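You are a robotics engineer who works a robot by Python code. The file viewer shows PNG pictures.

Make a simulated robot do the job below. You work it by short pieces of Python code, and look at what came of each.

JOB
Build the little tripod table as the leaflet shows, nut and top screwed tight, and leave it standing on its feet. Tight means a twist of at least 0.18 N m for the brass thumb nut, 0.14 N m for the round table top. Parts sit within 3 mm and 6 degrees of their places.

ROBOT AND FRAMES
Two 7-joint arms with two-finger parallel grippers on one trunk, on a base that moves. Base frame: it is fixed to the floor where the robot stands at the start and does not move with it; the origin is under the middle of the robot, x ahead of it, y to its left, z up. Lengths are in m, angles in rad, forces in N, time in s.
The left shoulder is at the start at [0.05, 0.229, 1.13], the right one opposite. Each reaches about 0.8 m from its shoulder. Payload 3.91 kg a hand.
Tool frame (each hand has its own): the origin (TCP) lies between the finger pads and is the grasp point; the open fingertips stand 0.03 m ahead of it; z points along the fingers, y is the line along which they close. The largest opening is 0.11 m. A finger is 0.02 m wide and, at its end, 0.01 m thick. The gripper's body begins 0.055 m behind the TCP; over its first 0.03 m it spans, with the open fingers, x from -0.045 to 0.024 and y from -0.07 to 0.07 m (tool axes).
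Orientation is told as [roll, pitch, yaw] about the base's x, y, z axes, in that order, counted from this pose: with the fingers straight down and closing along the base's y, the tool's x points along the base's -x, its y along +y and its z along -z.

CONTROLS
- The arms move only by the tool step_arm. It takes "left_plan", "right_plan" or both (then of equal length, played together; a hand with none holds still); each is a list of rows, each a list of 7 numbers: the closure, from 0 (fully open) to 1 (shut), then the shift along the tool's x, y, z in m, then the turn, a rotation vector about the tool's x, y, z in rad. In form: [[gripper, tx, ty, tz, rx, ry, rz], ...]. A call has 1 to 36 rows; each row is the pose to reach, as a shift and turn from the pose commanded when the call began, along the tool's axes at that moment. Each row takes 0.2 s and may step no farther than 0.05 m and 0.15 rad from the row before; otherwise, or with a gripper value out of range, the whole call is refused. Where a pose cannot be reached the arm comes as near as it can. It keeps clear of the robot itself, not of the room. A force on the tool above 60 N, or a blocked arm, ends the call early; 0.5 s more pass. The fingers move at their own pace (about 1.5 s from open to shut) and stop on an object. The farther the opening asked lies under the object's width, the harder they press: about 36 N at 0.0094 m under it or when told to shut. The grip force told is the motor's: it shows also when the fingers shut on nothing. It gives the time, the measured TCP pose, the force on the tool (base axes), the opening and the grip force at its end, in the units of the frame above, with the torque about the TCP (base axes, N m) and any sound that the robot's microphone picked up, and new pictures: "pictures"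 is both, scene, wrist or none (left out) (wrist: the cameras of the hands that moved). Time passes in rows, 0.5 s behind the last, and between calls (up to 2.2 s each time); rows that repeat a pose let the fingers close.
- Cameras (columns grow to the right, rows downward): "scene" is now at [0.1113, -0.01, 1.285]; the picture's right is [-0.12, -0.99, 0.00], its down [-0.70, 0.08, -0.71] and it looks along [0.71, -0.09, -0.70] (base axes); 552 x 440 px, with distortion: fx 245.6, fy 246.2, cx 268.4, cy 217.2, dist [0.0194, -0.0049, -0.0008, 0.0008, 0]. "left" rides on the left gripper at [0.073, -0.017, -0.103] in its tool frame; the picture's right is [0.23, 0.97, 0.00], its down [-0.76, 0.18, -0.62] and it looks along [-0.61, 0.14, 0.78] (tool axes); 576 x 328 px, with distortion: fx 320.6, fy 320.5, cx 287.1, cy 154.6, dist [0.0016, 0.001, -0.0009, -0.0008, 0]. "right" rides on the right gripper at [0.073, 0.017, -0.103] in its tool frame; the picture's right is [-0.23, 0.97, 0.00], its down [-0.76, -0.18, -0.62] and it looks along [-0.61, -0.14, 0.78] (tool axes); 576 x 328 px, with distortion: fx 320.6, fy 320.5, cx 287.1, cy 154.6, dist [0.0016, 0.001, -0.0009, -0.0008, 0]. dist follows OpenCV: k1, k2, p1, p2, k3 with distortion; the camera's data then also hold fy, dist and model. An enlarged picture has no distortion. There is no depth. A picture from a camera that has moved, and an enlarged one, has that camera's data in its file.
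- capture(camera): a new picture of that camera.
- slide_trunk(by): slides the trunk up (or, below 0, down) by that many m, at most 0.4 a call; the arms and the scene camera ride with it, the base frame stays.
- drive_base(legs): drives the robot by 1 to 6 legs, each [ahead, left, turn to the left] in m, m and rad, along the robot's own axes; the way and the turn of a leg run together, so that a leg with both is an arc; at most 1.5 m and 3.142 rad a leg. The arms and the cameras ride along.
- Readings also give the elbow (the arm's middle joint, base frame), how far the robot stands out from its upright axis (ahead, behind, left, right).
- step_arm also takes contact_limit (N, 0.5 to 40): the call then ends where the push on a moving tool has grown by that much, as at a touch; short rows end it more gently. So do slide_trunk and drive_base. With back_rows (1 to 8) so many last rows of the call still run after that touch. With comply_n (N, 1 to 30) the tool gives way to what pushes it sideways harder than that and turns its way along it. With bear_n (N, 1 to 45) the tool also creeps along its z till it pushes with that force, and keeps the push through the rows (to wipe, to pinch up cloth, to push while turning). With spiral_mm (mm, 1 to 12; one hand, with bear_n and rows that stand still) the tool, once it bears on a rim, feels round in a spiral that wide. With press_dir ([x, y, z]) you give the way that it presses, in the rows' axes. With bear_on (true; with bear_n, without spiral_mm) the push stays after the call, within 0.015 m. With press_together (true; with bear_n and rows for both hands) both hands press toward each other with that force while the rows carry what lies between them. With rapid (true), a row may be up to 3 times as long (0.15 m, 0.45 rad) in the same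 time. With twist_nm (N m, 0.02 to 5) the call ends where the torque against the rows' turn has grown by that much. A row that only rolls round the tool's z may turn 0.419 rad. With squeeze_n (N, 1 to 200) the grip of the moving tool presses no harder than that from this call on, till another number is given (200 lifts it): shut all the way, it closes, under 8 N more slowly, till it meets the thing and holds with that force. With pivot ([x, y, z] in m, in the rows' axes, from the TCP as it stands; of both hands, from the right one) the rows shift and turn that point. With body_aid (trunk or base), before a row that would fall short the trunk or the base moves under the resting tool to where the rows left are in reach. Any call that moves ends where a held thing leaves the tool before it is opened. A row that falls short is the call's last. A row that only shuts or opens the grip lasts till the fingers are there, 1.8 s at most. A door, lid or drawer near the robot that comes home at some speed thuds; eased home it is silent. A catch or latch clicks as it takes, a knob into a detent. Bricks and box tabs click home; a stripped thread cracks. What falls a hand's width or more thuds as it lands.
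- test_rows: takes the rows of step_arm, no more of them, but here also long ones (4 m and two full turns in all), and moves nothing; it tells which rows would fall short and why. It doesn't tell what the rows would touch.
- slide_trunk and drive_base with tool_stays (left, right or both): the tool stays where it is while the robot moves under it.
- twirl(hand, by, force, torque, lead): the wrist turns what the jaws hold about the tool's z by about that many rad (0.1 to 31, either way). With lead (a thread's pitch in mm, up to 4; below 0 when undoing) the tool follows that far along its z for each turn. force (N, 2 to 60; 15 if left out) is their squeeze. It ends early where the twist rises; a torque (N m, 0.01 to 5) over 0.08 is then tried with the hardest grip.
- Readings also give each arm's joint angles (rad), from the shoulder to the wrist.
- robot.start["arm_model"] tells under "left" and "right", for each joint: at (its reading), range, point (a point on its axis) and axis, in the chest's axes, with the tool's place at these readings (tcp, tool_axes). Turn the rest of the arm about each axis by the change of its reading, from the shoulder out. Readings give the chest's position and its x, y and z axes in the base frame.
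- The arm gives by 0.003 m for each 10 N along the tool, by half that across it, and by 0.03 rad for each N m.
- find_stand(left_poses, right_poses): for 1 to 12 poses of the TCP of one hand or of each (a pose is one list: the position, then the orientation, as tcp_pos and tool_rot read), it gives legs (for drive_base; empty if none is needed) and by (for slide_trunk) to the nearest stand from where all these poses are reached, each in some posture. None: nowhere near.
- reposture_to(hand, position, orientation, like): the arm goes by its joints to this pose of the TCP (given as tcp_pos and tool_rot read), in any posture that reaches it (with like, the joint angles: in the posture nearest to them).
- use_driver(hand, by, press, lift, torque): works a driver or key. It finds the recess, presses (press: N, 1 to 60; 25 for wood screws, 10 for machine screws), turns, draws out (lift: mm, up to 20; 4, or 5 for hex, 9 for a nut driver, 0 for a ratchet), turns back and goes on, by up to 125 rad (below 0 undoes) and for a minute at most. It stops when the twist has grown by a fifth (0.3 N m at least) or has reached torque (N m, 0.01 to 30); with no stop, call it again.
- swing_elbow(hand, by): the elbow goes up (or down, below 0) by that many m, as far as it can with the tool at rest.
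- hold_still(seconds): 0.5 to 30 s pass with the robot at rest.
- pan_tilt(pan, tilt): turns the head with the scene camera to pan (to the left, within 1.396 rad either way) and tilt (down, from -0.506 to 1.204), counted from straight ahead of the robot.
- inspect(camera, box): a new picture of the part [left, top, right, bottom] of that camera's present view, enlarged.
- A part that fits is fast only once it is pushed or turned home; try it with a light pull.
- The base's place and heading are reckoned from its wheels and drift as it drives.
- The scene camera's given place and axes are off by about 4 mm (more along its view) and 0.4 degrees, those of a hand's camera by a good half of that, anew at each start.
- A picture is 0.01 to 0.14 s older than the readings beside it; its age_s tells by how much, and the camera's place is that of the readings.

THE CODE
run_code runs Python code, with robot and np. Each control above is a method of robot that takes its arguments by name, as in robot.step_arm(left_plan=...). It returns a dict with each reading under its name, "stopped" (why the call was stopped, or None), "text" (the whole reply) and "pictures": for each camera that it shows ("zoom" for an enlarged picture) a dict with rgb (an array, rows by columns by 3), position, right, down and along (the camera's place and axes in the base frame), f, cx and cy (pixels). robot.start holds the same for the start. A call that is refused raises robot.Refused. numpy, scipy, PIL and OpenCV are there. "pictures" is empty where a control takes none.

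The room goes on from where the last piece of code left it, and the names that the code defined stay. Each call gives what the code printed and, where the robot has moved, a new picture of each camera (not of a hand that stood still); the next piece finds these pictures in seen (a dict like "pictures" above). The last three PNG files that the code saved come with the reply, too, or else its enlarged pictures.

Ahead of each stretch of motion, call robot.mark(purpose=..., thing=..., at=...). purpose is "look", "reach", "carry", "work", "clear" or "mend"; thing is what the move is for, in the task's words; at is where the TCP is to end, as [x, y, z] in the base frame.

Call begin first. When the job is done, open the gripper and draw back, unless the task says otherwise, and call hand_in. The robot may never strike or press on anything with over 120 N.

Request:
begin()

```text
The code runs in /workdir/runs/start0.
time_s: 0.0
left_tcp_pos: [0.3502, 0.0411, 1.2078]
left_tool_rot: [-0.003, -0.001, 0.0]
left_wrist_force: [0.3, -0.4, 0.4]
left_ft_torque: [0.04, -0.01, 0.02]
left_width: 0.1099
left_grasp_force: 0.1
left_joint angles: [2.046, 0.332, -1.25, 1.649, -1.045, 1.967, -1.642]
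left_elbow: [0.3139, 0.312, 1.2717]
right_tcp_pos: [0.3358, -0.2471, 1.1422]
right_tool_rot: [0.001, 0.0, -0.001]
right_wrist_force: [-0.2, 0.3, 0.3]
right_ft_torque: [-0.01, 0.01, -0.02]
right_width: 0.1099
right_grasp_force: 0.2
right_joint angles: [-0.267, 2.272, 0.723, 2.053, -0.815, 1.538, -2.32]
right_elbow: [0.1172, -0.4571, 1.3286]
trunk travel left (down, up): [-0.35, 0.153]
robot x, y, heading: [-0.0037, -0.0029, -0.002]
stands out: [0.395, 0.295, 0.376, 0.531]
chest position: [0.0001, 0.0004, 1.13]
chest axes: [[1.0, 0.0, 0.0], [0.0, 1.0, 0.0], [0.0, 0.0, 1.0]]
head pan, tilt: [-0.12, 0.778]
at 0 s; pictures: scene, right, left
```

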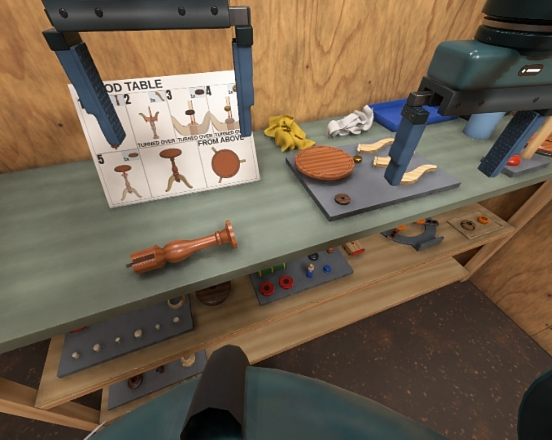

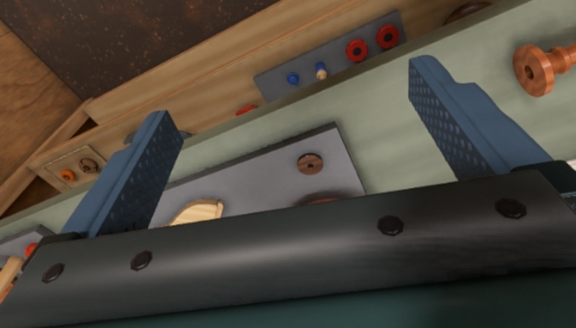

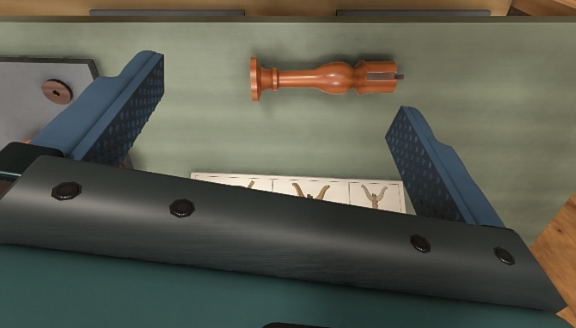

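```python
from PIL import Image
import cv2
def save(p,name):
    Image.fromarray(p['rgb']).save(name)
print(robot.start.keys())
for k,v in robot.start['pictures'].items():
    print(k,{a:b for a,b in v.items() if a!='rgb'})
r=robot.inspect(camera='scene',box=[65,60,270,215]); save(r['pictures']['zoom'],'a.png')
print(r['text'])
print({a:b for a,b in r['pictures']['zoom'].items() if a!='rgb'}, r['pictures']['zoom']['rgb'].shape)
r=robot.inspect(camera='scene',box=[280,120,470,230]); save(r['pictures']['zoom'],'b.png')
r=robot.inspect(camera='scene',box=[115,200,250,290]); save(r['pictures']['zoom'],'c.png')
```

```text
dict_keys(['stopped', 'text', 'time_s', 'left_tcp_pos', 'left_tool_rot', 'left_wrist_force', 'left_ft_torque', 'left_width', 'left_grasp_force', 'left_joint angles', 'left_elbow', 'right_tcp_pos', 'right_tool_rot', 'right_wrist_force', 'right_ft_torque', 'right_width', 'right_grasp_force', 'right_joint angles', 'right_elbow', 'trunk travel left (down, up)', 'robot x, y, heading', 'stands out', 'chest position', 'chest axes', 'head pan, tilt', 'pictures', 'arm_model'])
scene {'position': array([ 0.1113, -0.01  ,  1.285 ]), 'right': array([-0.121 , -0.9927,  0.    ]), 'down': array([-0.6967,  0.0849, -0.7123]), 'along': array([ 0.707 , -0.0862, -0.7019]), 'f': 245.6, 'cx': 268.4, 'cy': 217.2, 'fy': 246.2, 'dist': array([ 0.0194, -0.0049, -0.0008,  0.0008,  0.    ]), 'model': 'radial', 'age_s': 0.025}
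right {'position': array([ 0.2617, -0.2301,  1.2456]), 'right': array([ 2.270e-01,  9.739e-01, -1.000e-04]), 'down': array([ 0.7609, -0.1773,  0.6241]), 'along': array([ 0.6078, -0.1418, -0.7814]), 'f': 320.6, 'cx': 287.1, 'cy': 154.6, 'fy': 320.5, 'dist': array([ 0.0016,  0.001 , -0.0009, -0.0008,  0.    ]), 'model': 'radial', 'age_s': 0.02}
left {'position': array([0.2767, 0.0244, 1.3106]), 'right': array([-2.286e-01,  9.735e-01, -4.000e-04]), 'down': array([0.7609, 0.1789, 0.6237]), 'along': array([ 0.6072,  0.1423, -0.7816]), 'f': 320.6, 'cx': 287.1, 'cy': 154.6, 'fy': 320.5, 'dist': array([ 0.0016,  0.001 , -0.0009, -0.0008,  0.    ]), 'model': 'radial', 'age_s': 0.045}
2.72 times; it has an f, cx and cy of its own
{'position': array([ 0.1113, -0.01  ,  1.285 ]), 'right': array([-0.121 , -0.9927,  0.    ]), 'down': array([-0.6967,  0.0849, -0.7123]), 'along': array([ 0.707 , -0.0862, -0.7019]), 'f': 667.1, 'cx': 547.5, 'cy': 435.3, 'age_s': 0.025} (443, 552, 3)
at 0 s; pictures: a.png, b.png, c.png
```

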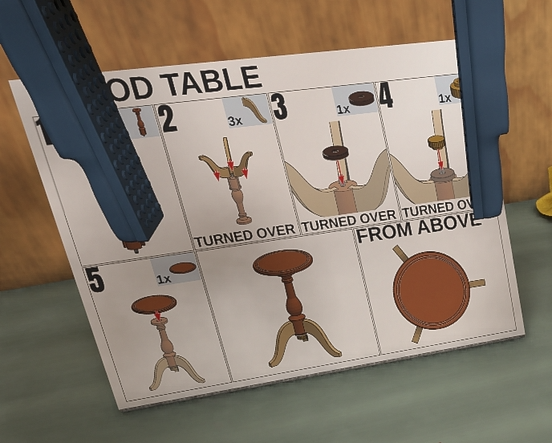

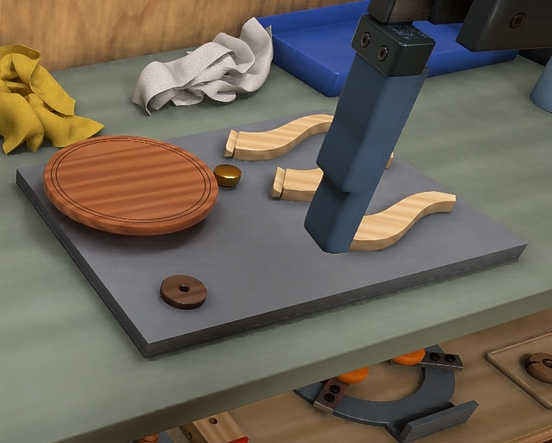

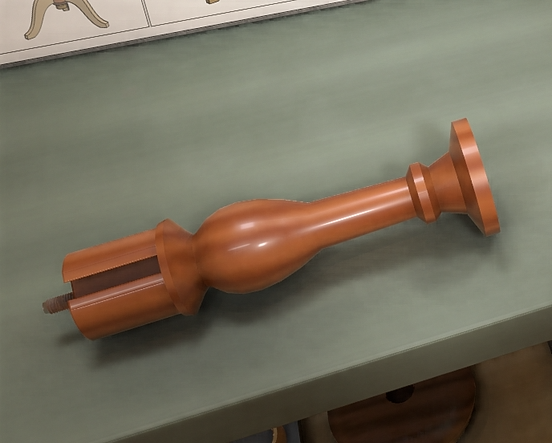

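```python
r=robot.inspect(camera='scene',box=[120,80,195,155]); save(r['pictures']['zoom'],'a.png')
r=robot.inspect(camera='scene',box=[170,80,245,155]); save(r['pictures']['zoom'],'b.png')
r=robot.inspect(camera='scene',box=[95,140,190,210]); save(r['pictures']['zoom'],'c.png')
print(robot.start['arm_model'])
```

```text
{'left': {'at': [2.04518, 0.33161, -1.25035, 1.64881, -1.04598, 1.96646, -1.64166], 'range': [[-1.15192, 2.96706], [-0.40143, 2.56563], [-2.56563, 2.56563], [0.03491, 2.51327], [-2.86234, 2.86234], [-2.00713, 2.00713], [-3.00197, 3.00197]], 'point': [[0.05, 0.1646, 0.0], [0.05, 0.229, 0.0], [0.1282, 0.2593, 0.0402], [0.3134, 0.312, 0.1423], [0.3366, 0.2288, 0.1887], [0.3499, 0.0411, 0.2675], [0.35, 0.041, 0.2125]], 'axis': [[0.0, -1.0, 0.0], [-0.4567, 0.0, 0.8896], [-0.8411, -0.3256, -0.4318], [0.5247, -0.2978, -0.7975], [-0.0651, 0.92, -0.3864], [0.9975, 0.0712, 0.0014], [-0.0014, 0.0009, 1.0]], 'slides': [False, False, False, False, False, False, False], 'tcp': [0.3502, 0.0409, 0.0775], 'tool_axes': [[-1.0, -0.0005, -0.0014], [-0.0005, 1.0, -0.0009], [0.0014, -0.0009, -1.0]]}, 'right': {'at': [-0.26756, 2.27259, 0.72204, 2.05233, -0.81542, 1.53746, -2.31919], 'range': [[-1.15192, 2.96706], [-0.40143, 2.56563], [-2.56563, 2.56563], [0.03491, 2.51327], [-2.86234, 2.86234], [-2.00713, 2.00713], [-3.00197, 3.00197]], 'point': [[0.05, -0.1646, 0.0], [0.05, -0.229, 0.0], [0.0659, -0.3, 0.0579], [0.1201, -0.4572, 0.1988], [0.1964, -0.3965, 0.2094], [0.3352, -0.2472, 0.2027], [0.3353, -0.2472, 0.1477]], 'axis': [[0.0, -1.0, 0.0], [-0.9644, 0.0, 0.2644], [0.1707, -0.7636, 0.6227], [-0.4859, 0.4845, 0.7274], [0.6807, 0.7318, -0.0328], [-0.7322, 0.6811, -0.0003], [0.0007, 0.0002, -1.0]], 'slides': [False, False, False, False, False, False, False], 'tcp': [0.3354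, -0.2472, 0.0127], 'tool_axes': [[-1.0, 0.0009, -0.0007], [0.0009, 1.0, 0.0002], [0.0007, 0.0002, -1.0]]}}
at 0 s; pictures: a.png, b.png, c.png
```

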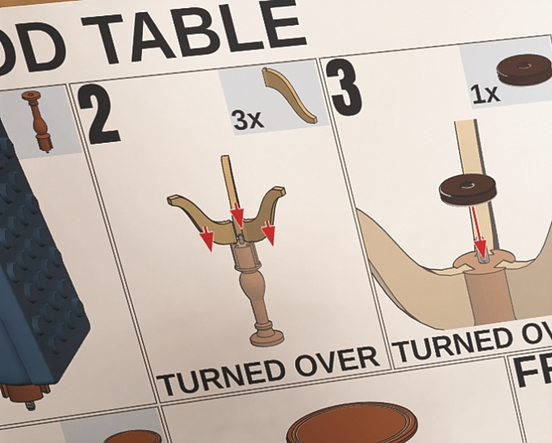

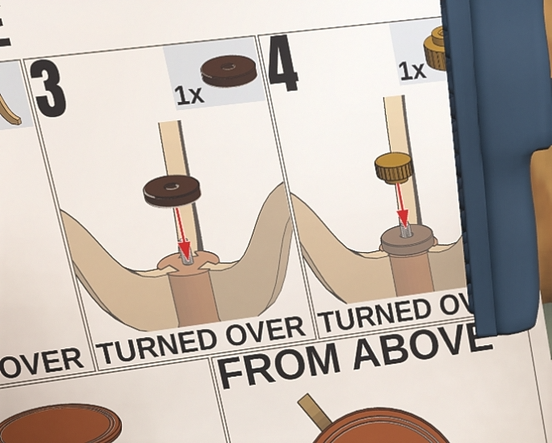

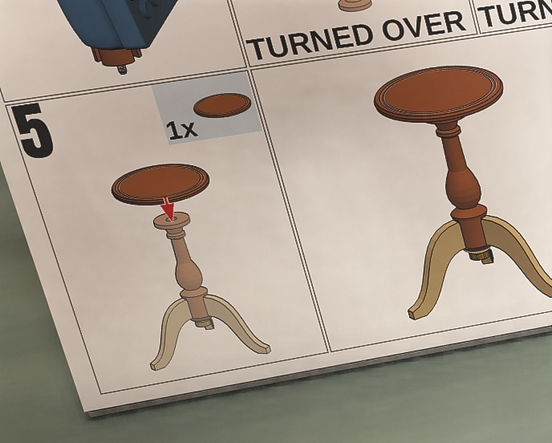

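```python
Z={}
def zoom(cam,box,name):
    r=robot.inspect(camera=cam,box=box); p=r['pictures']['zoom']; save(p,name+'.png'); Z[name]=p
    return p
zoom('left',[235,35,415,125],'l_col')
zoom('right',[490,20,576,110],'r_col')
zoom('right',[160,110,380,235],'r_tray')
```

```text
at 0 s; pictures: l_col.png, r_col.png, r_tray.png
```

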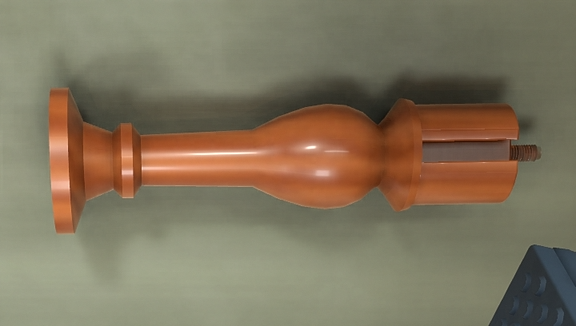

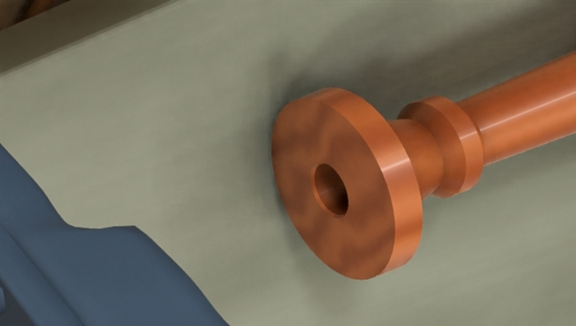

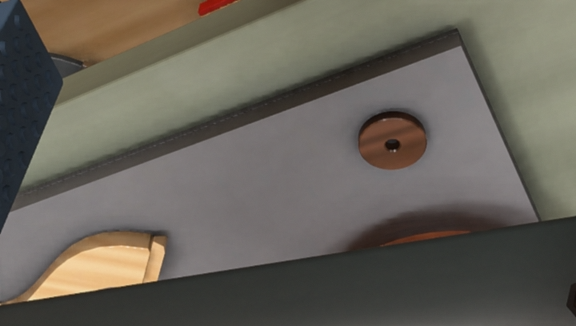

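```python
from scipy.spatial.transform import Rotation as Rot
from scipy.optimize import least_squares
np.set_printoptions(precision=4,suppress=True,linewidth=150)
def ray(p,u,v):
    fy=p.get('fy',p['f'])
    if 'dist' in p:
        K=np.array([[p['f'],0,p['cx']],[0,fy,p['cy']],[0,0,1.]])
        x,y=cv2.undistortPoints(np.array([[[u,v]]],float),K,np.array(p['dist'],float))[0,0]
    else:
        x,y=(u-p['cx'])/p['f'],(v-p['cy'])/fy
    d=np.array(p['along'])+x*np.array(p['right'])+y*np.array(p['down'])
    return np.array(p['position'],float),d/np.linalg.norm(d)
def onz(p,u,v,z):
    o,d=ray(p,u,v); return o+d*(z-o[2])/d[2]
def tri(*obs):
    A=np.zeros((3,3));b=np.zeros(3);rs=[]
    for p,u,v in obs:
        o,d=ray(p,u,v);M=np.eye(3)-np.outer(d,d);A+=M;b+=M@o;rs.append((o,M))
    X=np.linalg.solve(A,b)
    return X,[round(float(np.linalg.norm(M@(X-o))),4) for o,M in rs]
def proj(p,X):
    X=np.atleast_2d(X)-np.array(p['position'])
    c=np.stack([X@p['right'],X@p['down'],X@p['along']],1)
    fy=p.get('fy',p['f'])
    if 'dist' in p:
        K=np.array([[p['f'],0,p['cx']],[0,fy,p['cy']],[0,0,1.]])
        return cv2.projectPoints(c,np.zeros(3),np.zeros(3),K,np.array(p['dist'],float))[0][:,0]
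    return np.stack([p['cx']+p['f']*c[:,0]/c[:,2],p['cy']+fy*c[:,1]/c[:,2]],1)
zoom('scene',[315,180,375,228],'s_wash')
zoom('scene',[340,130,420,194],'s_nut')
zoom('scene',[120,235,180,283],'s_hub')
```

```text
at 0 s; pictures: s_wash.png, s_nut.png, s_hub.png
```

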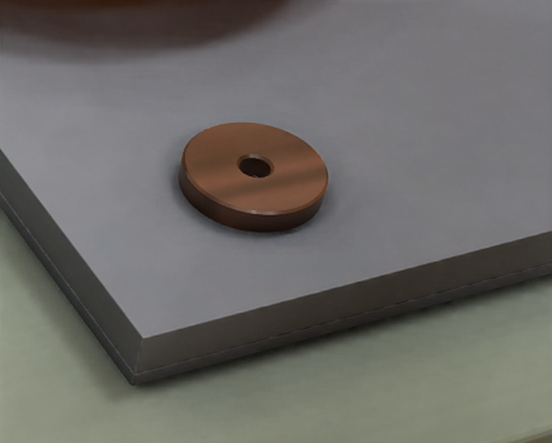

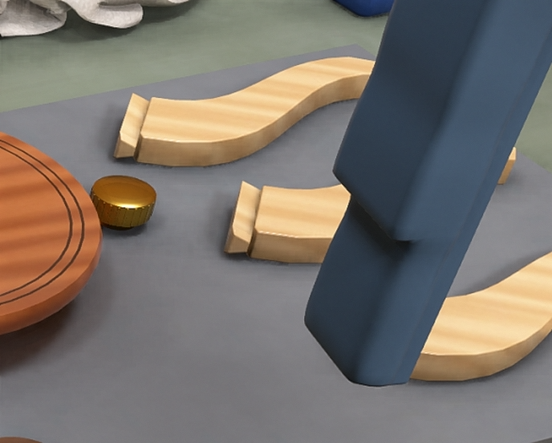

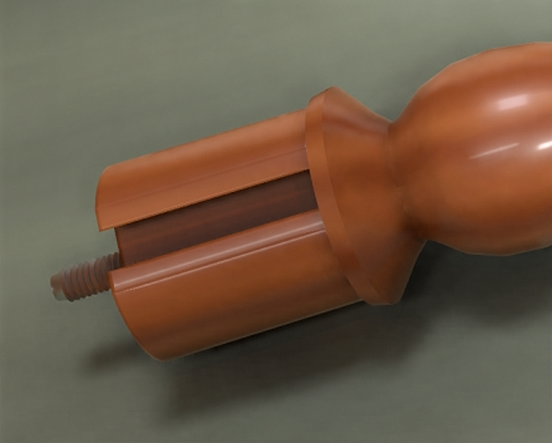

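```python
zoom('left',[10,55,106,110],'l_wash')
zoom('left',[335,50,420,100],'l_hub')
zoom('scene',[195,210,255,258],'s_fl')
```

```text
at 0 s; pictures: l_wash.png, l_hub.png, s_fl.png
```

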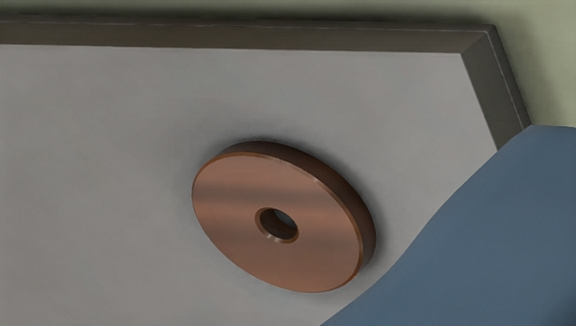

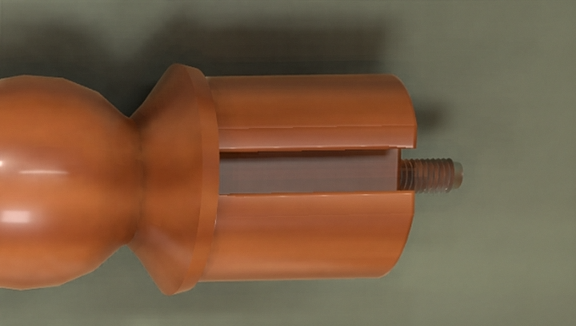

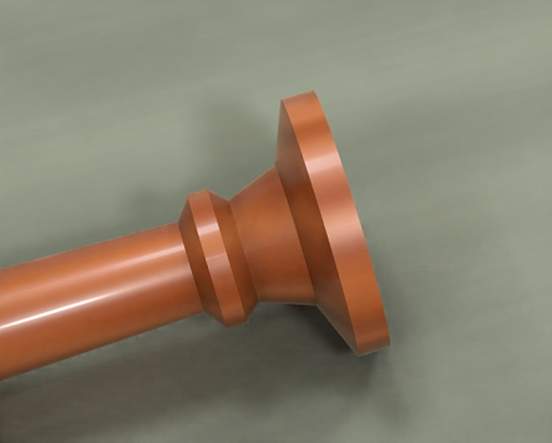

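```python
print('washer',tri((Z['s_wash'],255,165),(Z['l_wash'],277,225),(Z['r_tray'],392.5,145)))
print('washer lr',tri((Z['l_wash'],277,225),(Z['r_tray'],392.5,145)))
print('tray corner top',tri((Z['s_wash'],143,338),(Z['l_wash'],461,54),(Z['r_tray'],461,45)))
print('tray corner bot',tri((Z['s_wash'],133,384),(Z['l_wash'],495,25),(Z['r_tray'],457,28)))
print('stud tip',tri((Z['s_hub'],54,288),(Z['l_hub'],461,175)))
print('slot corner a',tri((Z['s_hub'],100,231),(Z['l_hub'],414,191)))
print('slot corner b',tri((Z['s_hub'],110,271),(Z['l_hub'],416,148)))
print('slot in a',tri((Z['s_hub'],310,169),(Z['l_hub'],218,194)))
print('slot in b',tri((Z['s_hub'],319,208),(Z['l_hub'],220,148)))
print('flange', tri((Z['r_col'],330,189),(Z['l_col'],58,160),(Z['s_fl'],342,222)))
```

```text
washer (array([ 0.5896, -0.2694,  0.8605]), [0.0017, 0.0012, 0.0013])
washer lr (array([ 0.5878, -0.2689,  0.8638]), [0.0005, 0.0005])
tray corner top (array([ 0.5327, -0.2196,  0.8521]), [0.0019, 0.0014, 0.0013])
tray corner bot (array([ 0.5327, -0.2198,  0.8341]), [0.0018, 0.0011, 0.0015])
stud tip (array([0.4473, 0.2541, 0.8413]), [0.0011, 0.0011])
slot corner a (array([0.4455, 0.235 , 0.8629]), [0.0014, 0.0014])
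slot corner b (array([0.4371, 0.2324, 0.8589]), [0.0011, 0.0011])
slot in a (array([0.4553, 0.1903, 0.8658]), [0.0015, 0.0015])
slot in b (array([0.4455, 0.1871, 0.8636]), [0.0013, 0.0013])
flange (array([0.494 , 0.0254, 0.8651]), [0.0032, 0.0023, 0.0033])
at 0 s; pictures: none, as the robot has not moved
```

```python
zoom('scene',[285,130,370,198],'s_top')
zoom('scene',[348,135,398,175],'s_dov')
zoom('scene',[390,145,450,193],'s_leg')
```

```text
at 0 s; pictures: s_top.png, s_dov.png, s_leg.png
```

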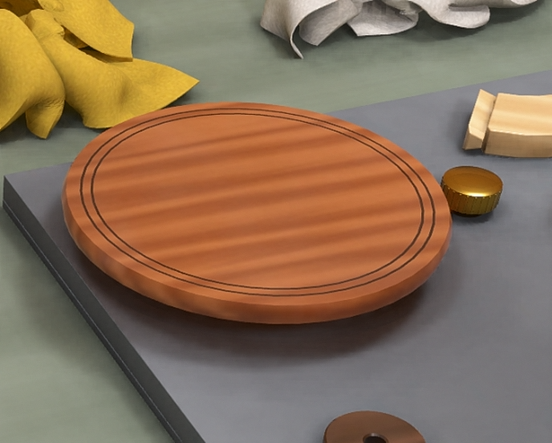

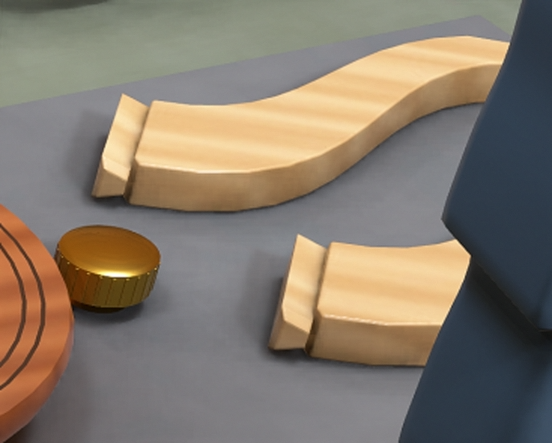

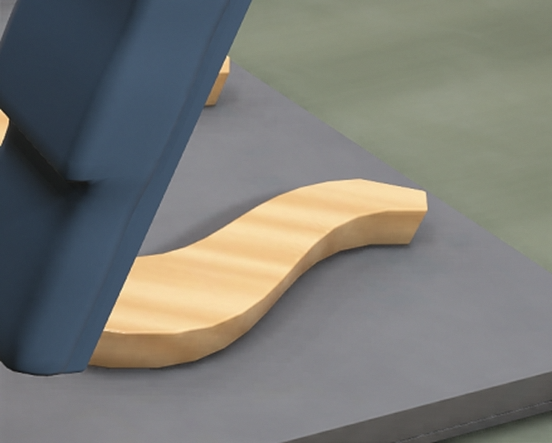

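```python
def ortho(ps,x0,x1,y0,y1,z,res=0.0005,grid=0.02,name=None):
    # picture: up=+x, left=+y
    xs=np.arange(x1,x0,-res); ys=np.arange(y1,y0,-res)
    X,Y=np.meshgrid(xs,ys,indexing='ij')
    P=np.stack([X.ravel(),Y.ravel(),np.full(X.size,z)],1)
    out=np.zeros(X.shape+(3,),np.uint8)
    for p in ps:
        uv=proj(p,P).reshape(X.shape+(2,)).astype(np.float32)
        im=cv2.remap(p['rgb'],uv[...,0],uv[...,1],cv2.INTER_CUBIC)
        h,w=p['rgb'].shape[:2]
        m=(uv[...,0]>0)&(uv[...,0]<w-1)&(uv[...,1]>0)&(uv[...,1]<h-1)
        out[m]=im[m]
    if grid:
        ov=out.copy()
        for x in np.arange(np.ceil(x0/grid)*grid,x1,grid):
            r=int(round((x1-x)/res)); cv2.line(ov,(0,r),(out.shape[1],r),(0,255,255),1)
        for y in np.arange(np.ceil(y0/grid)*grid,y1,grid):
            c=int(round((y1-y)/res)); cv2.line(ov,(c,0),(c,out.shape[0]),(0,255,255),1)
        out=cv2.addWeighted(out,0.75,ov,0.25,0)
        for x in np.arange(np.ceil(x0/grid)*grid,x1,grid):
            r=int(round((x1-x)/res)); cv2.putText(out,'%.2f'%x,(0,r),0,0.35,(255,255,255),1)
        for y in np.arange(np.ceil(y0/grid)*grid,y1,2*grid):
            c=int(round((y1-y)/res)); cv2.putText(out,'%.2f'%y,(c-10,10),0,0.35,(255,255,255),1)
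    if name: Image.fromarray(out).save(name)
    return out
S0=robot.start['pictures']['scene']
ortho([S0,Z['s_top'],Z['s_nut'],Z['s_leg'],Z['s_dov'],Z['s_wash']],0.48,0.9,-0.68,-0.14,0.866,res=0.0006,name='a.png');
ortho([robot.start['pictures']['left'],Z['l_col']],0.38,0.56,-0.01,0.28,0.863,res=0.0003,grid=0.01,name='b.png');
```

```text
at 0 s; pictures: a.png, b.png
```

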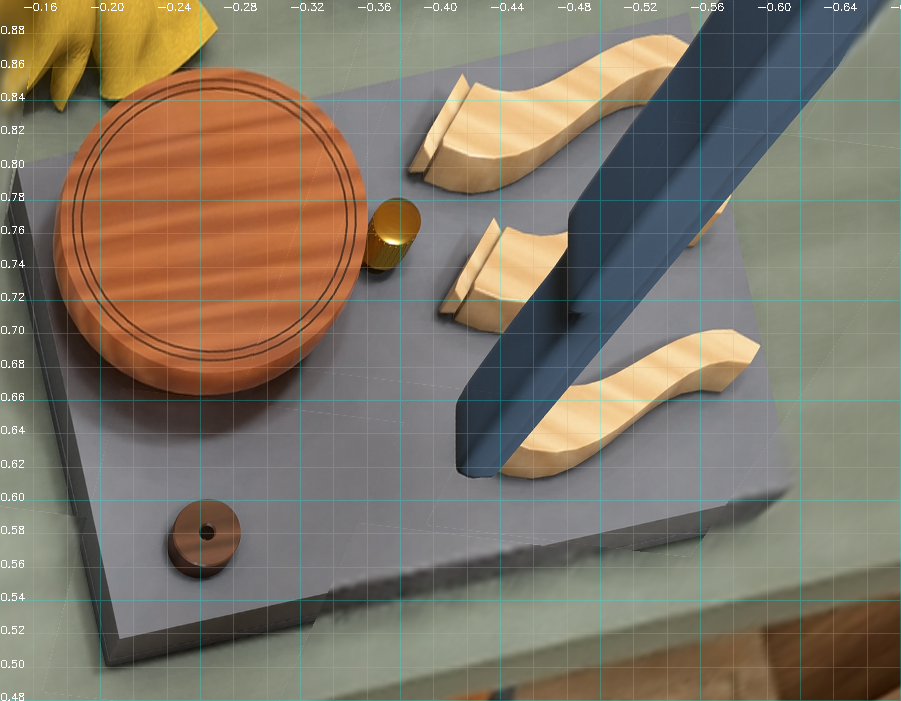

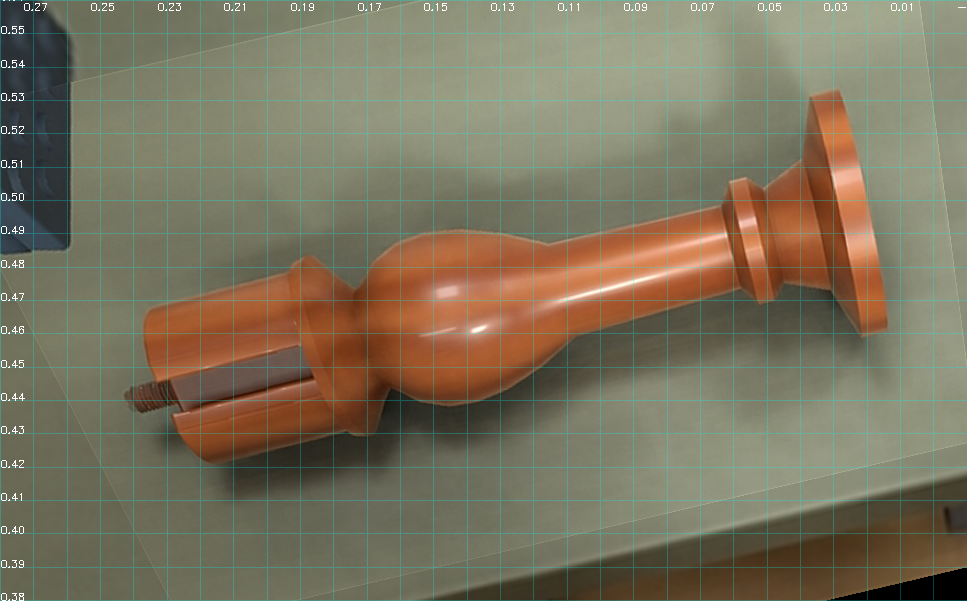

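```python
ortho([S0],0.2,1.15,-1.0,0.5,0.836,res=0.0015,grid=0.05,name='a.png');
R0=np.diag([-1.,1,-1])
def rpy2R(r): return Rot.from_euler('xyz',r).as_matrix()@R0
def R2rpy(R): return Rot.from_matrix(R@R0.T).as_euler('xyz')
AM=robot.start['arm_model']
def fk(h,q,full=False):
    m=AM[h]; R=np.eye(3); t=np.zeros(3); pts=[];axs=[]
    for i in range(7):
        a=np.array(m['axis'][i]);a=a/np.linalg.norm(a);p=np.array(m['point'][i])
        pts.append(R@p+t);axs.append(R@a)
        Ri=Rot.from_rotvec(a*(q[i]-m['at'][i])).as_matrix()
        t=t+R@(p-Ri@p);R=R@Ri
    P=R@np.array(m['tcp'])+t; RR=R@np.array(m['tool_axes']).T
    return (P,RR,np.array(pts),np.array(axs)) if full else (P,RR)
for h in ['left','right']:
    P,RR,pts,axs=fk(h,np.zeros(7),True); print(h,P,RR,pts,axs,sep='\n')
print(robot.find_stand(right_poses=[[0.84,-0.47,0.88,0,0,0]]))
```

```text
left
[ 0.05    0.2291 -0.8   ]
[[-1.     -0.0001  0.    ]
 [-0.0001  1.      0.0001]
 [-0.      0.0001 -1.    ]]
[[ 0.05    0.1646  0.    ]
 [ 0.05    0.229   0.    ]
 [ 0.05    0.229  -0.093 ]
 [ 0.07    0.229  -0.31  ]
 [ 0.05    0.229  -0.406 ]
 [ 0.05    0.229  -0.61  ]
 [ 0.05    0.229  -0.665 ]]
[[ 0.     -1.      0.    ]
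 [ 1.      0.     -0.0001]
 [ 0.0001 -0.0001  1.    ]
 [-0.     -1.     -0.0001]
 [ 0.0001 -0.0001  1.    ]
 [-0.     -1.     -0.    ]
 [-0.     -0.0001  1.    ]]
right
[ 0.0499 -0.2291 -0.8   ]
[[-1.      0.0001 -0.0002]
 [ 0.0001  1.      0.0001]
 [ 0.0002  0.0001 -1.    ]]
[[ 0.05   -0.1646  0.    ]
 [ 0.05   -0.229   0.    ]
 [ 0.05   -0.229  -0.093 ]
 [ 0.07   -0.229  -0.31  ]
 [ 0.05   -0.2291 -0.406 ]
 [ 0.05   -0.2291 -0.61  ]
 [ 0.0499 -0.2291 -0.665 ]]
[[ 0.     -1.      0.    ]
 [-1.      0.      0.    ]
 [-0.     -0.0001 -1.    ]
 [-0.     -1.      0.0001]
 [-0.0001 -0.     -1.    ]
 [-0.     -1.     -0.    ]
 [-0.0002  0.0001 -1.    ]]
{'stopped': None, 'text': 'legs: [[0.225, -0.45, 0.0], [0.0, 0.0, 0.524]]\nby: 0.0', 'legs': [[0.225, -0.45, 0.0], [0.0, 0.0, 0.524]], 'by': 0.0, 'pictures': {}}
at 0 s; pictures: scene, a.png
```

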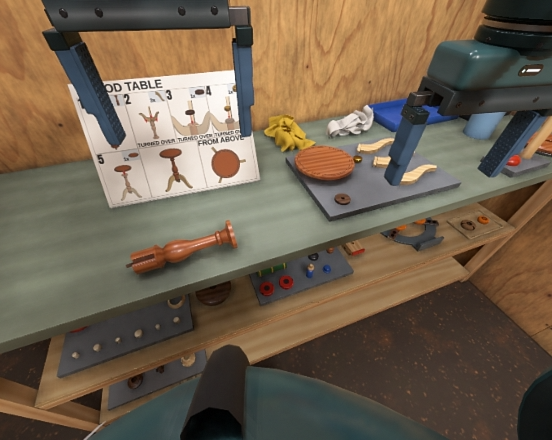

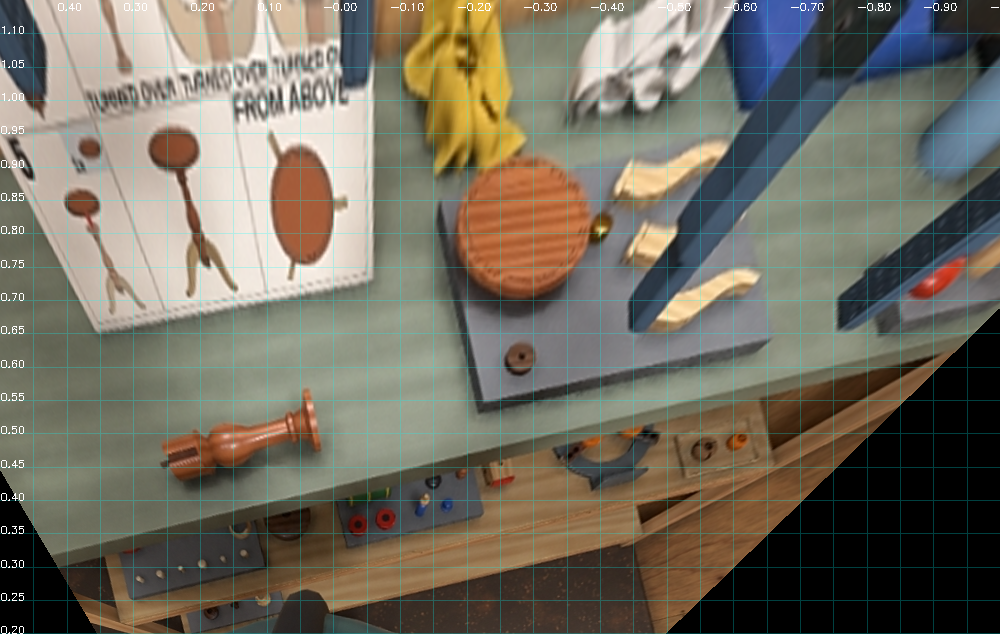

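```python
print('wall',onz(S0,470,290,0),onz(S0,548,362,0))
print('edge',[onz(S0,u,v,0.836) for u,v in [(0,342),(250,262),(540,172)]])
print('leaflet',onz(S0,108,208,0.836),onz(S0,260,181,0.836))
print('back',onz(S0,10,172,0.836),onz(S0,330,118,0.836))
zoom('scene',[400,170,552,400],'a')
zoom('scene',[0,230,300,440],'b')
```

```text
wall [ 0.6831 -1.2318  0.    ] [ 0.3064 -1.3306  0.    ]
edge [array([0.3186, 0.4253, 0.836 ]), array([ 0.4295, -0.008 ,  0.836 ]), array([ 0.6592, -0.9316,  0.836 ])]
leaflet [0.6503 0.359  0.836 ] [ 0.7229 -0.0587  0.836 ]
back [0.8614 0.7174 0.836 ] [ 1.1419 -0.4065  0.836 ]
at 0 s; pictures: a.png, b.png
```

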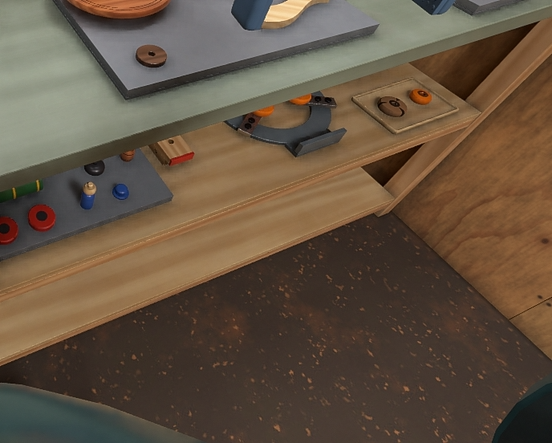

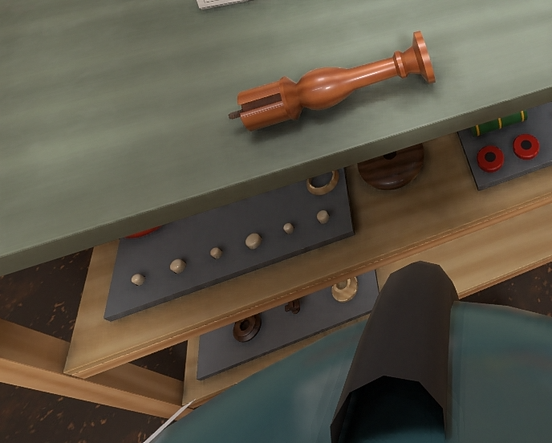

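```python
TH=np.radians(14.1)
def Rz(a): return Rot.from_rotvec([0,0,a]).as_matrix()
def B2W(p): return Rz(TH)@np.array(p,float)
def W2B(p): return Rz(-TH)@np.array(p,float)
UP=np.array([0,0,1.])
def dirv(a): return np.array([np.cos(a),np.sin(a),0.])
def Rxz(x,z):
    z=np.array(z,float);z/=np.linalg.norm(z);x=np.array(x,float);x=x-z*(x@z);x/=np.linalg.norm(x)
    return np.stack([x,np.cross(z,x),z],1)
def ik(h,P,R,q0,stand=(0,0,0),zc=1.13,w=0.003):
    Rb=Rz(stand[2]);Pc=Rb.T@(np.array(P)-np.array([stand[0],stand[1],zc]));Rc=Rb.T@R
    rg=np.array(AM[h]['range']);q0=np.clip(np.array(q0,float),rg[:,0]+1e-3,rg[:,1]-1e-3)
    def f(q):
        p,r=fk(h,q);return np.r_[p-Pc,0.2*Rot.from_matrix(r@Rc.T).as_rotvec(),w*(q-q0)]
    s=least_squares(f,q0,bounds=(rg[:,0],rg[:,1]),max_nfev=60)
    q=s.x;e=np.linalg.norm(s.fun[:6]);mg=np.min(np.minimum(q-rg[:,0],rg[:,1]-q))
    return q,e,mg,fk(h,q,True)[2][3]
def best(h,P,R,stand,zc=1.13,n=10,seed=0):
    rs=np.random.RandomState(seed);rg=np.array(AM[h]['range']);out=[]
    for i in range(n):
        q0=np.array(AM[h]['at']) if i==0 else rg.mean(1)+0.35*(rg[:,1]-rg[:,0])*rs.uniform(-1,1,7)
        q,e,mg,el=ik(h,P,R,q0,stand,zc)
        if e<0.001 and abs(el[1])>0.2: out.append((round(mg,2),q.round(2),el.round(2)))
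    out.sort(key=lambda t:-t[0]);return out
st=(0.07,-0.37,0)
C=np.array([0.52,-0.26,0])
d=np.radians
print('grasp',best('left',[0.487,-0.03,0.866],Rxz([0,1,0],-UP),st)[:3])
q=None
for b in [-120,-100,-70,-40,-10,10,30]:
    print(b,best('left',C+[0,0,0.904],Rxz(UP,dirv(d(b))-0.17*UP),st,n=6)[:2])
```

```text
grasp [(np.float64(0.61), array([ 1.42,  1.21, -1.63,  1.89, -1.68,  1.4 ,  2.26]), array([ 0.18,  0.51, -0.02])), (np.float64(0.41), array([ 0.91,  1.16, -1.  ,  1.89,  1.32, -1.6 , -0.92]), array([ 0.17,  0.51, -0.08])), (np.float64(0.32), array([ 0.73,  1.1 , -0.77,  1.89, -1.89,  1.69,  2.19]), array([ 0.16,  0.5 , -0.1 ]))]
-120 [(np.float64(0.47), array([ 1.09,  0.64, -1.37,  1.16, -0.48,  1.54, -1.81]), array([ 0.28,  0.4 , -0.12])), (np.float64(0.44), array([ 1.03,  0.63, -1.26,  1.16, -0.56,  1.56, -1.76]), array([ 0.28,  0.4 , -0.13]))]
-100 [(np.float64(0.91), array([ 0.99,  0.85, -1.33,  1.47, -0.43,  1.1 , -1.75]), array([ 0.24,  0.45, -0.12])), (np.float64(0.9), array([ 0.95,  0.84, -1.27,  1.47, -0.47,  1.11, -1.72]), array([ 0.23,  0.45, -0.12]))]
-70 [(np.float64(0.63), array([ 0.7 ,  1.03, -1.14,  1.88, -0.5 ,  0.41, -1.65]), array([ 0.17,  0.48, -0.13])), (np.float64(0.63), array([ 0.36,  0.86, -0.66,  1.88, -1.04,  0.6 , -1.25]), array([ 0.14,  0.46, -0.19]))]
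-40 [(np.float64(0.35), array([ 0.85,  1.06, -1.49,  2.16, -0.72, -0.47, -1.36]), array([ 0.18,  0.49, -0.11])), (np.float64(0.35), array([-0.07,  0.45, -0.27,  2.16, -2.31,  0.56, -0.37]), array([ 0.05,  0.36, -0.28]))]
-10 [(np.float64(0.28), array([ 0.55,  0.77, -1.26,  2.24, -0.61, -1.17, -1.71]), array([ 0.18,  0.43, -0.2 ])), (np.float64(0.28), array([ 1.4 ,  0.66, -2.18,  2.24, -0.44, -1.51, -1.13]), array([ 0.3 ,  0.41, -0.05]))]
10 [(np.float64(0.37), array([ 0.28,  0.42, -1.  ,  2.14, -0.84, -1.41, -1.94]), array([ 0.14,  0.34, -0.28])), (np.float64(0.37), array([ 0.23,  0.38, -0.95,  2.14,  2.28,  1.36,  1.16]), array([ 0.13,  0.33, -0.28]))]
30 [(np.float64(0.43), array([ 0.21,  0.11, -0.89,  1.96, -1.14, -1.58, -2.  ]), array([ 0.13,  0.25, -0.3 ])), (np.float64(0.43), array([ 0.21,  0.11, -0.89,  1.96,  2.01,  1.58,  1.14]), array([ 0.13,  0.25, -0.3 ]))]
at 0 s; pictures: none, as the robot has not moved
```

```python
ST=robot.start
def pose(r,h): return np.array(r[h+'_tcp_pos']),rpy2R(r[h+'_tool_rot'])
def draw(p,pts,name,lines=None,scale=1,col=(0,255,0)):
    im=p['rgb'].copy()
    if scale!=1: im=cv2.resize(im,None,fx=scale,fy=scale,interpolation=cv2.INTER_CUBIC)
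    if pts is not None and len(pts):
        for u,v in proj(p,np.array(pts)):
            cv2.circle(im,(int(round(((u+.5)*scale-.5)*16)),int(round(((v+.5)*scale-.5)*16))),24,(255,0,0),-1,cv2.LINE_AA,4)
    for L in (lines or []):
        uv=((proj(p,np.array(L))+.5)*scale-.5)*16
        cv2.polylines(im,[np.clip(uv,-1e6,1e6).round().astype(np.int32)],False,col,1,cv2.LINE_AA,4)
    if name: Image.fromarray(im).save(name)
    return im
def fingers(P,R,w):
    L=[]
    for s in (-1,1):
        L.append([P+R@np.array(v) for v in [(-.01,s*w/2,-.02),(-.01,s*w/2,.03),(.01,s*w/2,.03),(.01,s*w/2,-.02)]])
        L.append([P+R@np.array(v) for v in [(-.01,s*w/2,.03),(-.01,s*(w/2+.01),.03),(.01,s*(w/2+.01),.03),(.01,s*w/2,.03)]])
    return L
P,R=pose(ST,'right')
a=draw(zoom('right',[110,95,220,160],'r_f1'),None,None,fingers(P,R,0.11))
b=draw(zoom('right',[385,45,495,110],'r_f2'),None,None,fingers(P,R,0.11))
P,R=pose(ST,'left')
c=draw(zoom('left',[90,40,200,105],'l_f1'),None,None,fingers(P,R,0.11))
e=draw(zoom('left',[360,95,470,160],'l_f2'),None,None,fingers(P,R,0.11))
ims=[]
for h,box,n in [('left',[80,100,150,156],'s_lf1'),('left',[210,90,280,146],'s_lf2'),('right',[360,140,430,196],'s_rf1'),('right',[460,130,530,186],'s_rf2')]:
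    P,R=pose(ST,h); ims.append(draw(zoom('scene',box,n),None,None,fingers(P,R,0.11)))
Image.fromarray(np.vstack([np.hstack([a,b]),np.hstack([c,e])])).save('a.png')
Image.fromarray(np.vstack([np.hstack(ims[:2]),np.hstack(ims[2:])])).save('b.png')
```

```text
at 0 s; pictures: s_rf2.png, a.png, b.png
```

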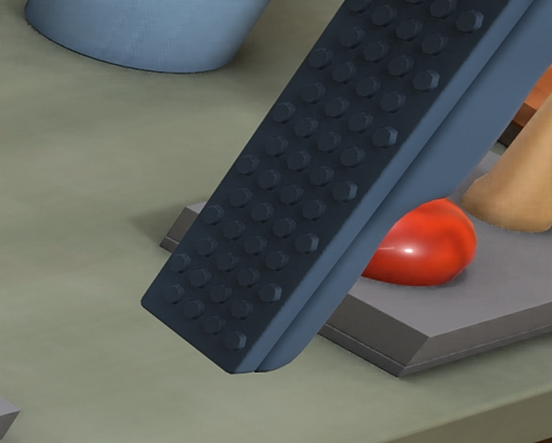

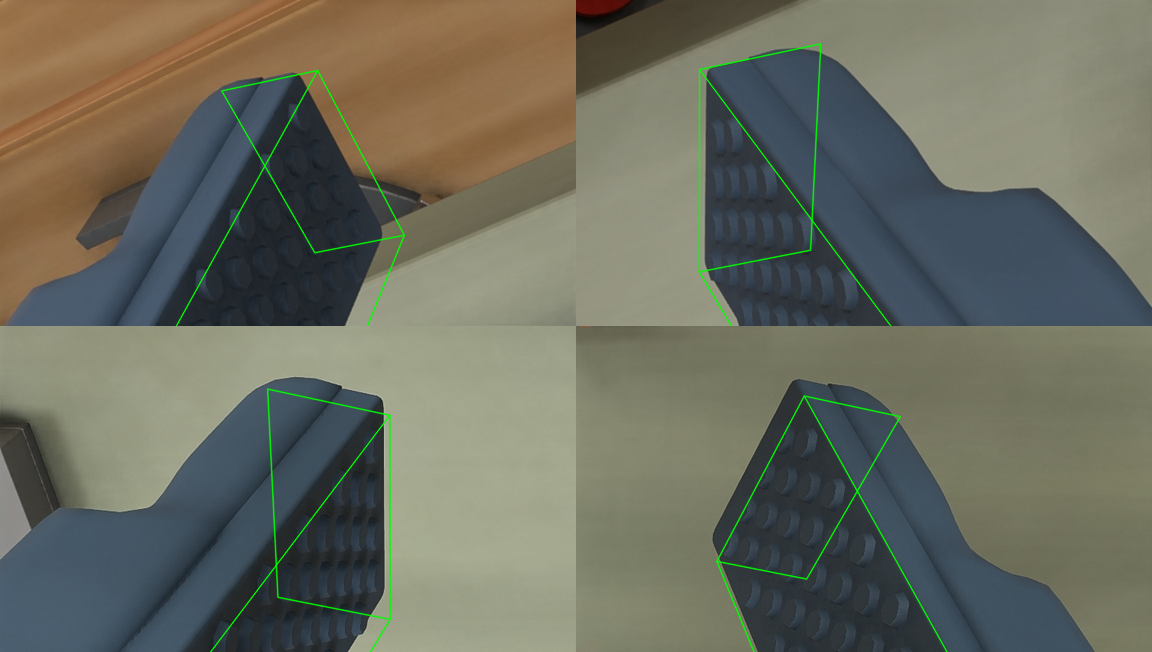

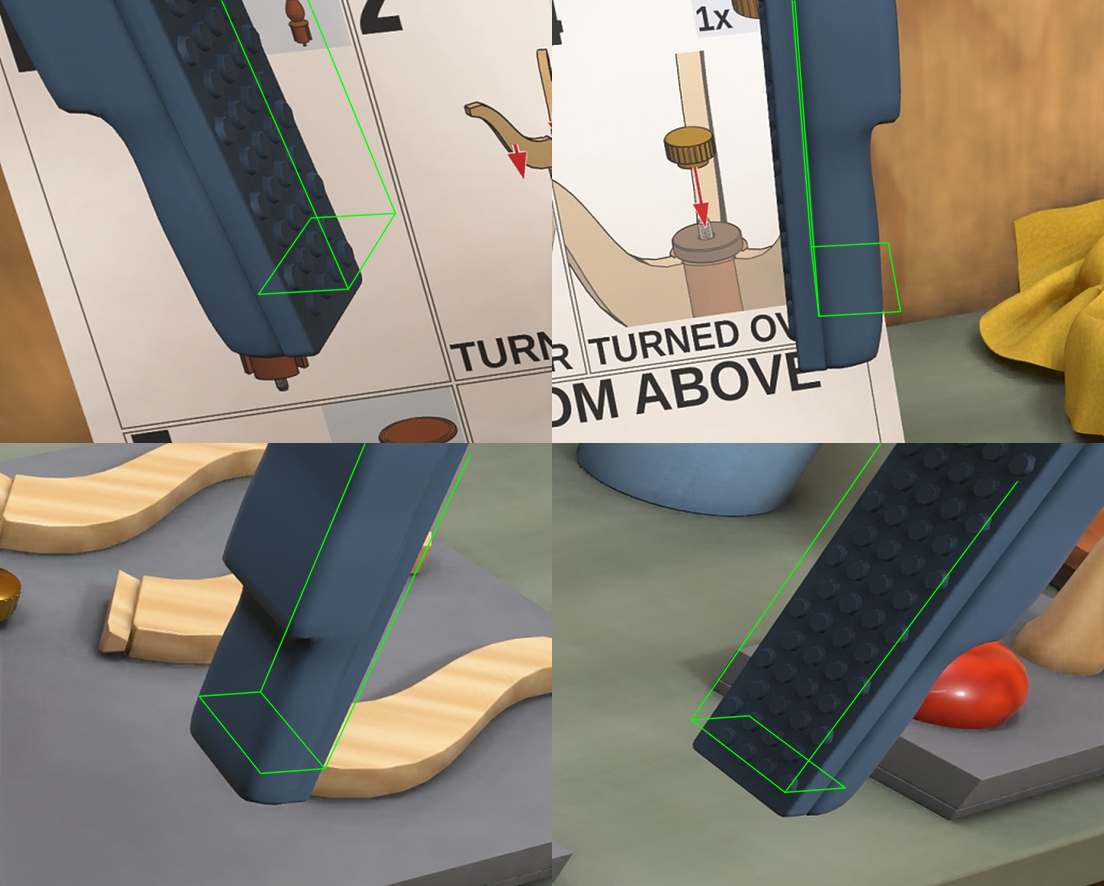

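```python
CAM={}  # picture name -> camera
for n in Z:
    CAM[n]={'s':'scene','l':'left','r':'right'}.get(n[0],'scene')
def zoom(cam,box,name,sv=True):
    r=robot.inspect(camera=cam,box=[int(round(b)) for b in box]); p=r['pictures']['zoom']; p['cam']=cam
    if sv: save(p,name+'.png')
    Z[name]=p; return p
for n in Z: Z[n]['cam']=CAM[n]
for k in ST['pictures']: ST['pictures'][k]['cam']=k
COR={k:np.zeros(6) for k in ['scene','left','right']}
def fix(p,c=None):
    if p.get('fixed'): return p
    c=COR[p['cam']] if c is None else c
    A=np.stack([p['right'],p['down'],p['along']],1); U,_,Vt=np.linalg.svd(A);A=U@Vt
    A2=A@Rot.from_rotvec(c[3:]).as_matrix()
    q=dict(p);q['position']=np.array(p['position'])+A@c[:3];q['right'],q['down'],q['along']=A2.T;q['fixed']=True
    return q
KN=[]  # known points: (picture,u,v,X,sigma_m)
def tip(r,h,sx,sy,w=0.11):
    P,R=pose(r,h);return P+R@np.array([sx*0.01,sy*(w/2+0.0007),0.03])
for n,h,sx,sy,u,v in [('r_f1','right',1,-1,299,72),('r_f1','right',-1,-1,383,236),('r_f2','right',1,1,131,68),('r_f2','right',-1,1,129,267),
   ('l_f1','left',1,-1,383,72),('l_f1','left',-1,-1,384,270),('l_f2','left',1,1,218,53),('l_f2','left',-1,1,136,215),
   ('s_lf1','left',1,1,317,355),('s_lf1','left',-1,1,363,281),('s_lf2','left',1,-1,247,371),('s_rf1','right',1,1,307,359),('s_rf2','right',1,-1,233,374),('s_rf2','right',-1,-1,140,302)]:
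    KN.append((Z[n],u,v,tip(ST,h,sx,sy),0.0002 if n[0]!='s' else 0.0005))
PT={'washer':[('s_wash',255,165),('l_wash',277,225),('r_tray',392.5,145)],
 'trayT':[('s_wash',143,338),('l_wash',461,54),('r_tray',461,45)],
 'trayB':[('s_wash',133,384),('l_wash',495,25),('r_tray',457,28)],
 'stud':[('s_hub',54,288),('l_hub',461,175)],
 'sa':[('s_hub',100,231),('l_hub',414,191)],'sb':[('s_hub',110,271),('l_hub',416,148)],
 'sia':[('s_hub',310,169),('l_hub',218,194)],'sib':[('s_hub',319,208),('l_hub',220,148)]}
def resid(p,u,v,X):
    o,d=ray(p,u,v);e=(X-o)-d*((X-o)@d);return e
def BA(verbose=True):
    cams=['scene','left','right'];names=list(PT)
    sig={'scene':np.r_[.003,.003,.005,[np.radians(.3)]*3],'left':np.r_[.0015,.0015,.0025,[np.radians(.18)]*3]};sig['right']=sig['left']
    x0=np.r_[np.concatenate([COR[c] for c in cams]),np.concatenate([tri(*[(fix(Z[n]),u,v) for n,u,v in PT[k]])[0] for k in names])]
    def f(x):
        cc={c:x[6*i:6*i+6] for i,c in enumerate(cams)};r=[cc[c]/sig[c] for c in cams]
        for p,u,v,X,s in KN: r.append(resid(fix(p,cc[p['cam']]),u,v,X)/s)
        for i,k in enumerate(names):
            for n,u,v in PT[k]: r.append(resid(fix(Z[n],cc[Z[n]['cam']]),u,v,x[18+3*i:21+3*i])/0.0006)
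        return np.concatenate(r)
    s=least_squares(f,x0,x_scale=0.001)
    for i,c in enumerate(cams): COR[c]=s.x[6*i:6*i+6]
    cov=np.linalg.inv(s.jac.T@s.jac);sd=np.sqrt(np.diag(cov))
    out={k:s.x[18+3*i:21+3*i] for i,k in enumerate(names)}
    if verbose:
        print('cost',s.cost,'n',len(s.fun))
        for i,c in enumerate(cams): print(c,COR[c][:3]*1000,np.degrees(COR[c][3:]),sd[6*i:6*i+3]*1000,np.degrees(sd[6*i+3:6*i+6]))
        for i,k in enumerate(names): print(k,out[k],sd[18+3*i:21+3*i],tri(*[(fix(Z[n]),u,v) for n,u,v in PT[k]])[1])
        print([round(1000*np.linalg.norm(resid(fix(p),u,v,X)),2) for p,u,v,X,s_ in KN])
    return out
W=BA()
```

```text
cost 14.374781605115166 n 117
scene [ 2.9679 -6.8141  0.8753] [-0.0211 -0.1978  0.5265] [0.829  0.733  0.4631] [0.1503 0.1174 0.081 ]
left [ 0.4332  2.0101 -2.1422] [-0.0504  0.0592  0.0213] [0.3472 0.3595 0.2784] [0.1251 0.1074 0.0807]
right [ 0.2987 -0.5948  1.4103] [-0.159   0.1479 -0.0115] [0.4761 0.3571 0.2869] [0.1255 0.153  0.0914]
washer [ 0.5878 -0.2675  0.8663] [0.0024 0.0012 0.0028] [0.0002, 0.0001, 0.0002]
trayT [ 0.5317 -0.2181  0.858 ] [0.0019 0.0009 0.0025] [0.0001, 0.0002, 0.0002]
trayB [ 0.5317 -0.2183  0.8402] [0.0019 0.001  0.0027] [0.0001, 0.0001, 0.0]
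stud [0.4399 0.2434 0.8661] [0.0023 0.0027 0.0043] [0.0, 0.0]
sa [0.4383 0.2252 0.8864] [0.0022 0.0024 0.004 ] [0.0001, 0.0001]
sb [0.4304 0.2229 0.8824] [0.0021 0.0024 0.004 ] [0.0001, 0.0001]
sia [0.4483 0.1828 0.8879] [0.0022 0.002  0.0038] [0.0, 0.0]
sib [0.439  0.1799 0.8856] [0.0021 0.0019 0.0038] [0.0001, 0.0001]
[np.float64(0.22), np.float64(0.27), np.float64(0.25), np.float64(0.23), np.float64(0.19), np.float64(0.24), np.float64(0.21), np.float64(0.2), np.float64(0.24), np.float64(0.53), np.float64(0.17), np.float64(0.36), np.float64(0.2), np.float64(0.46)]
at 0 s; pictures: none, as the robot has not moved
```

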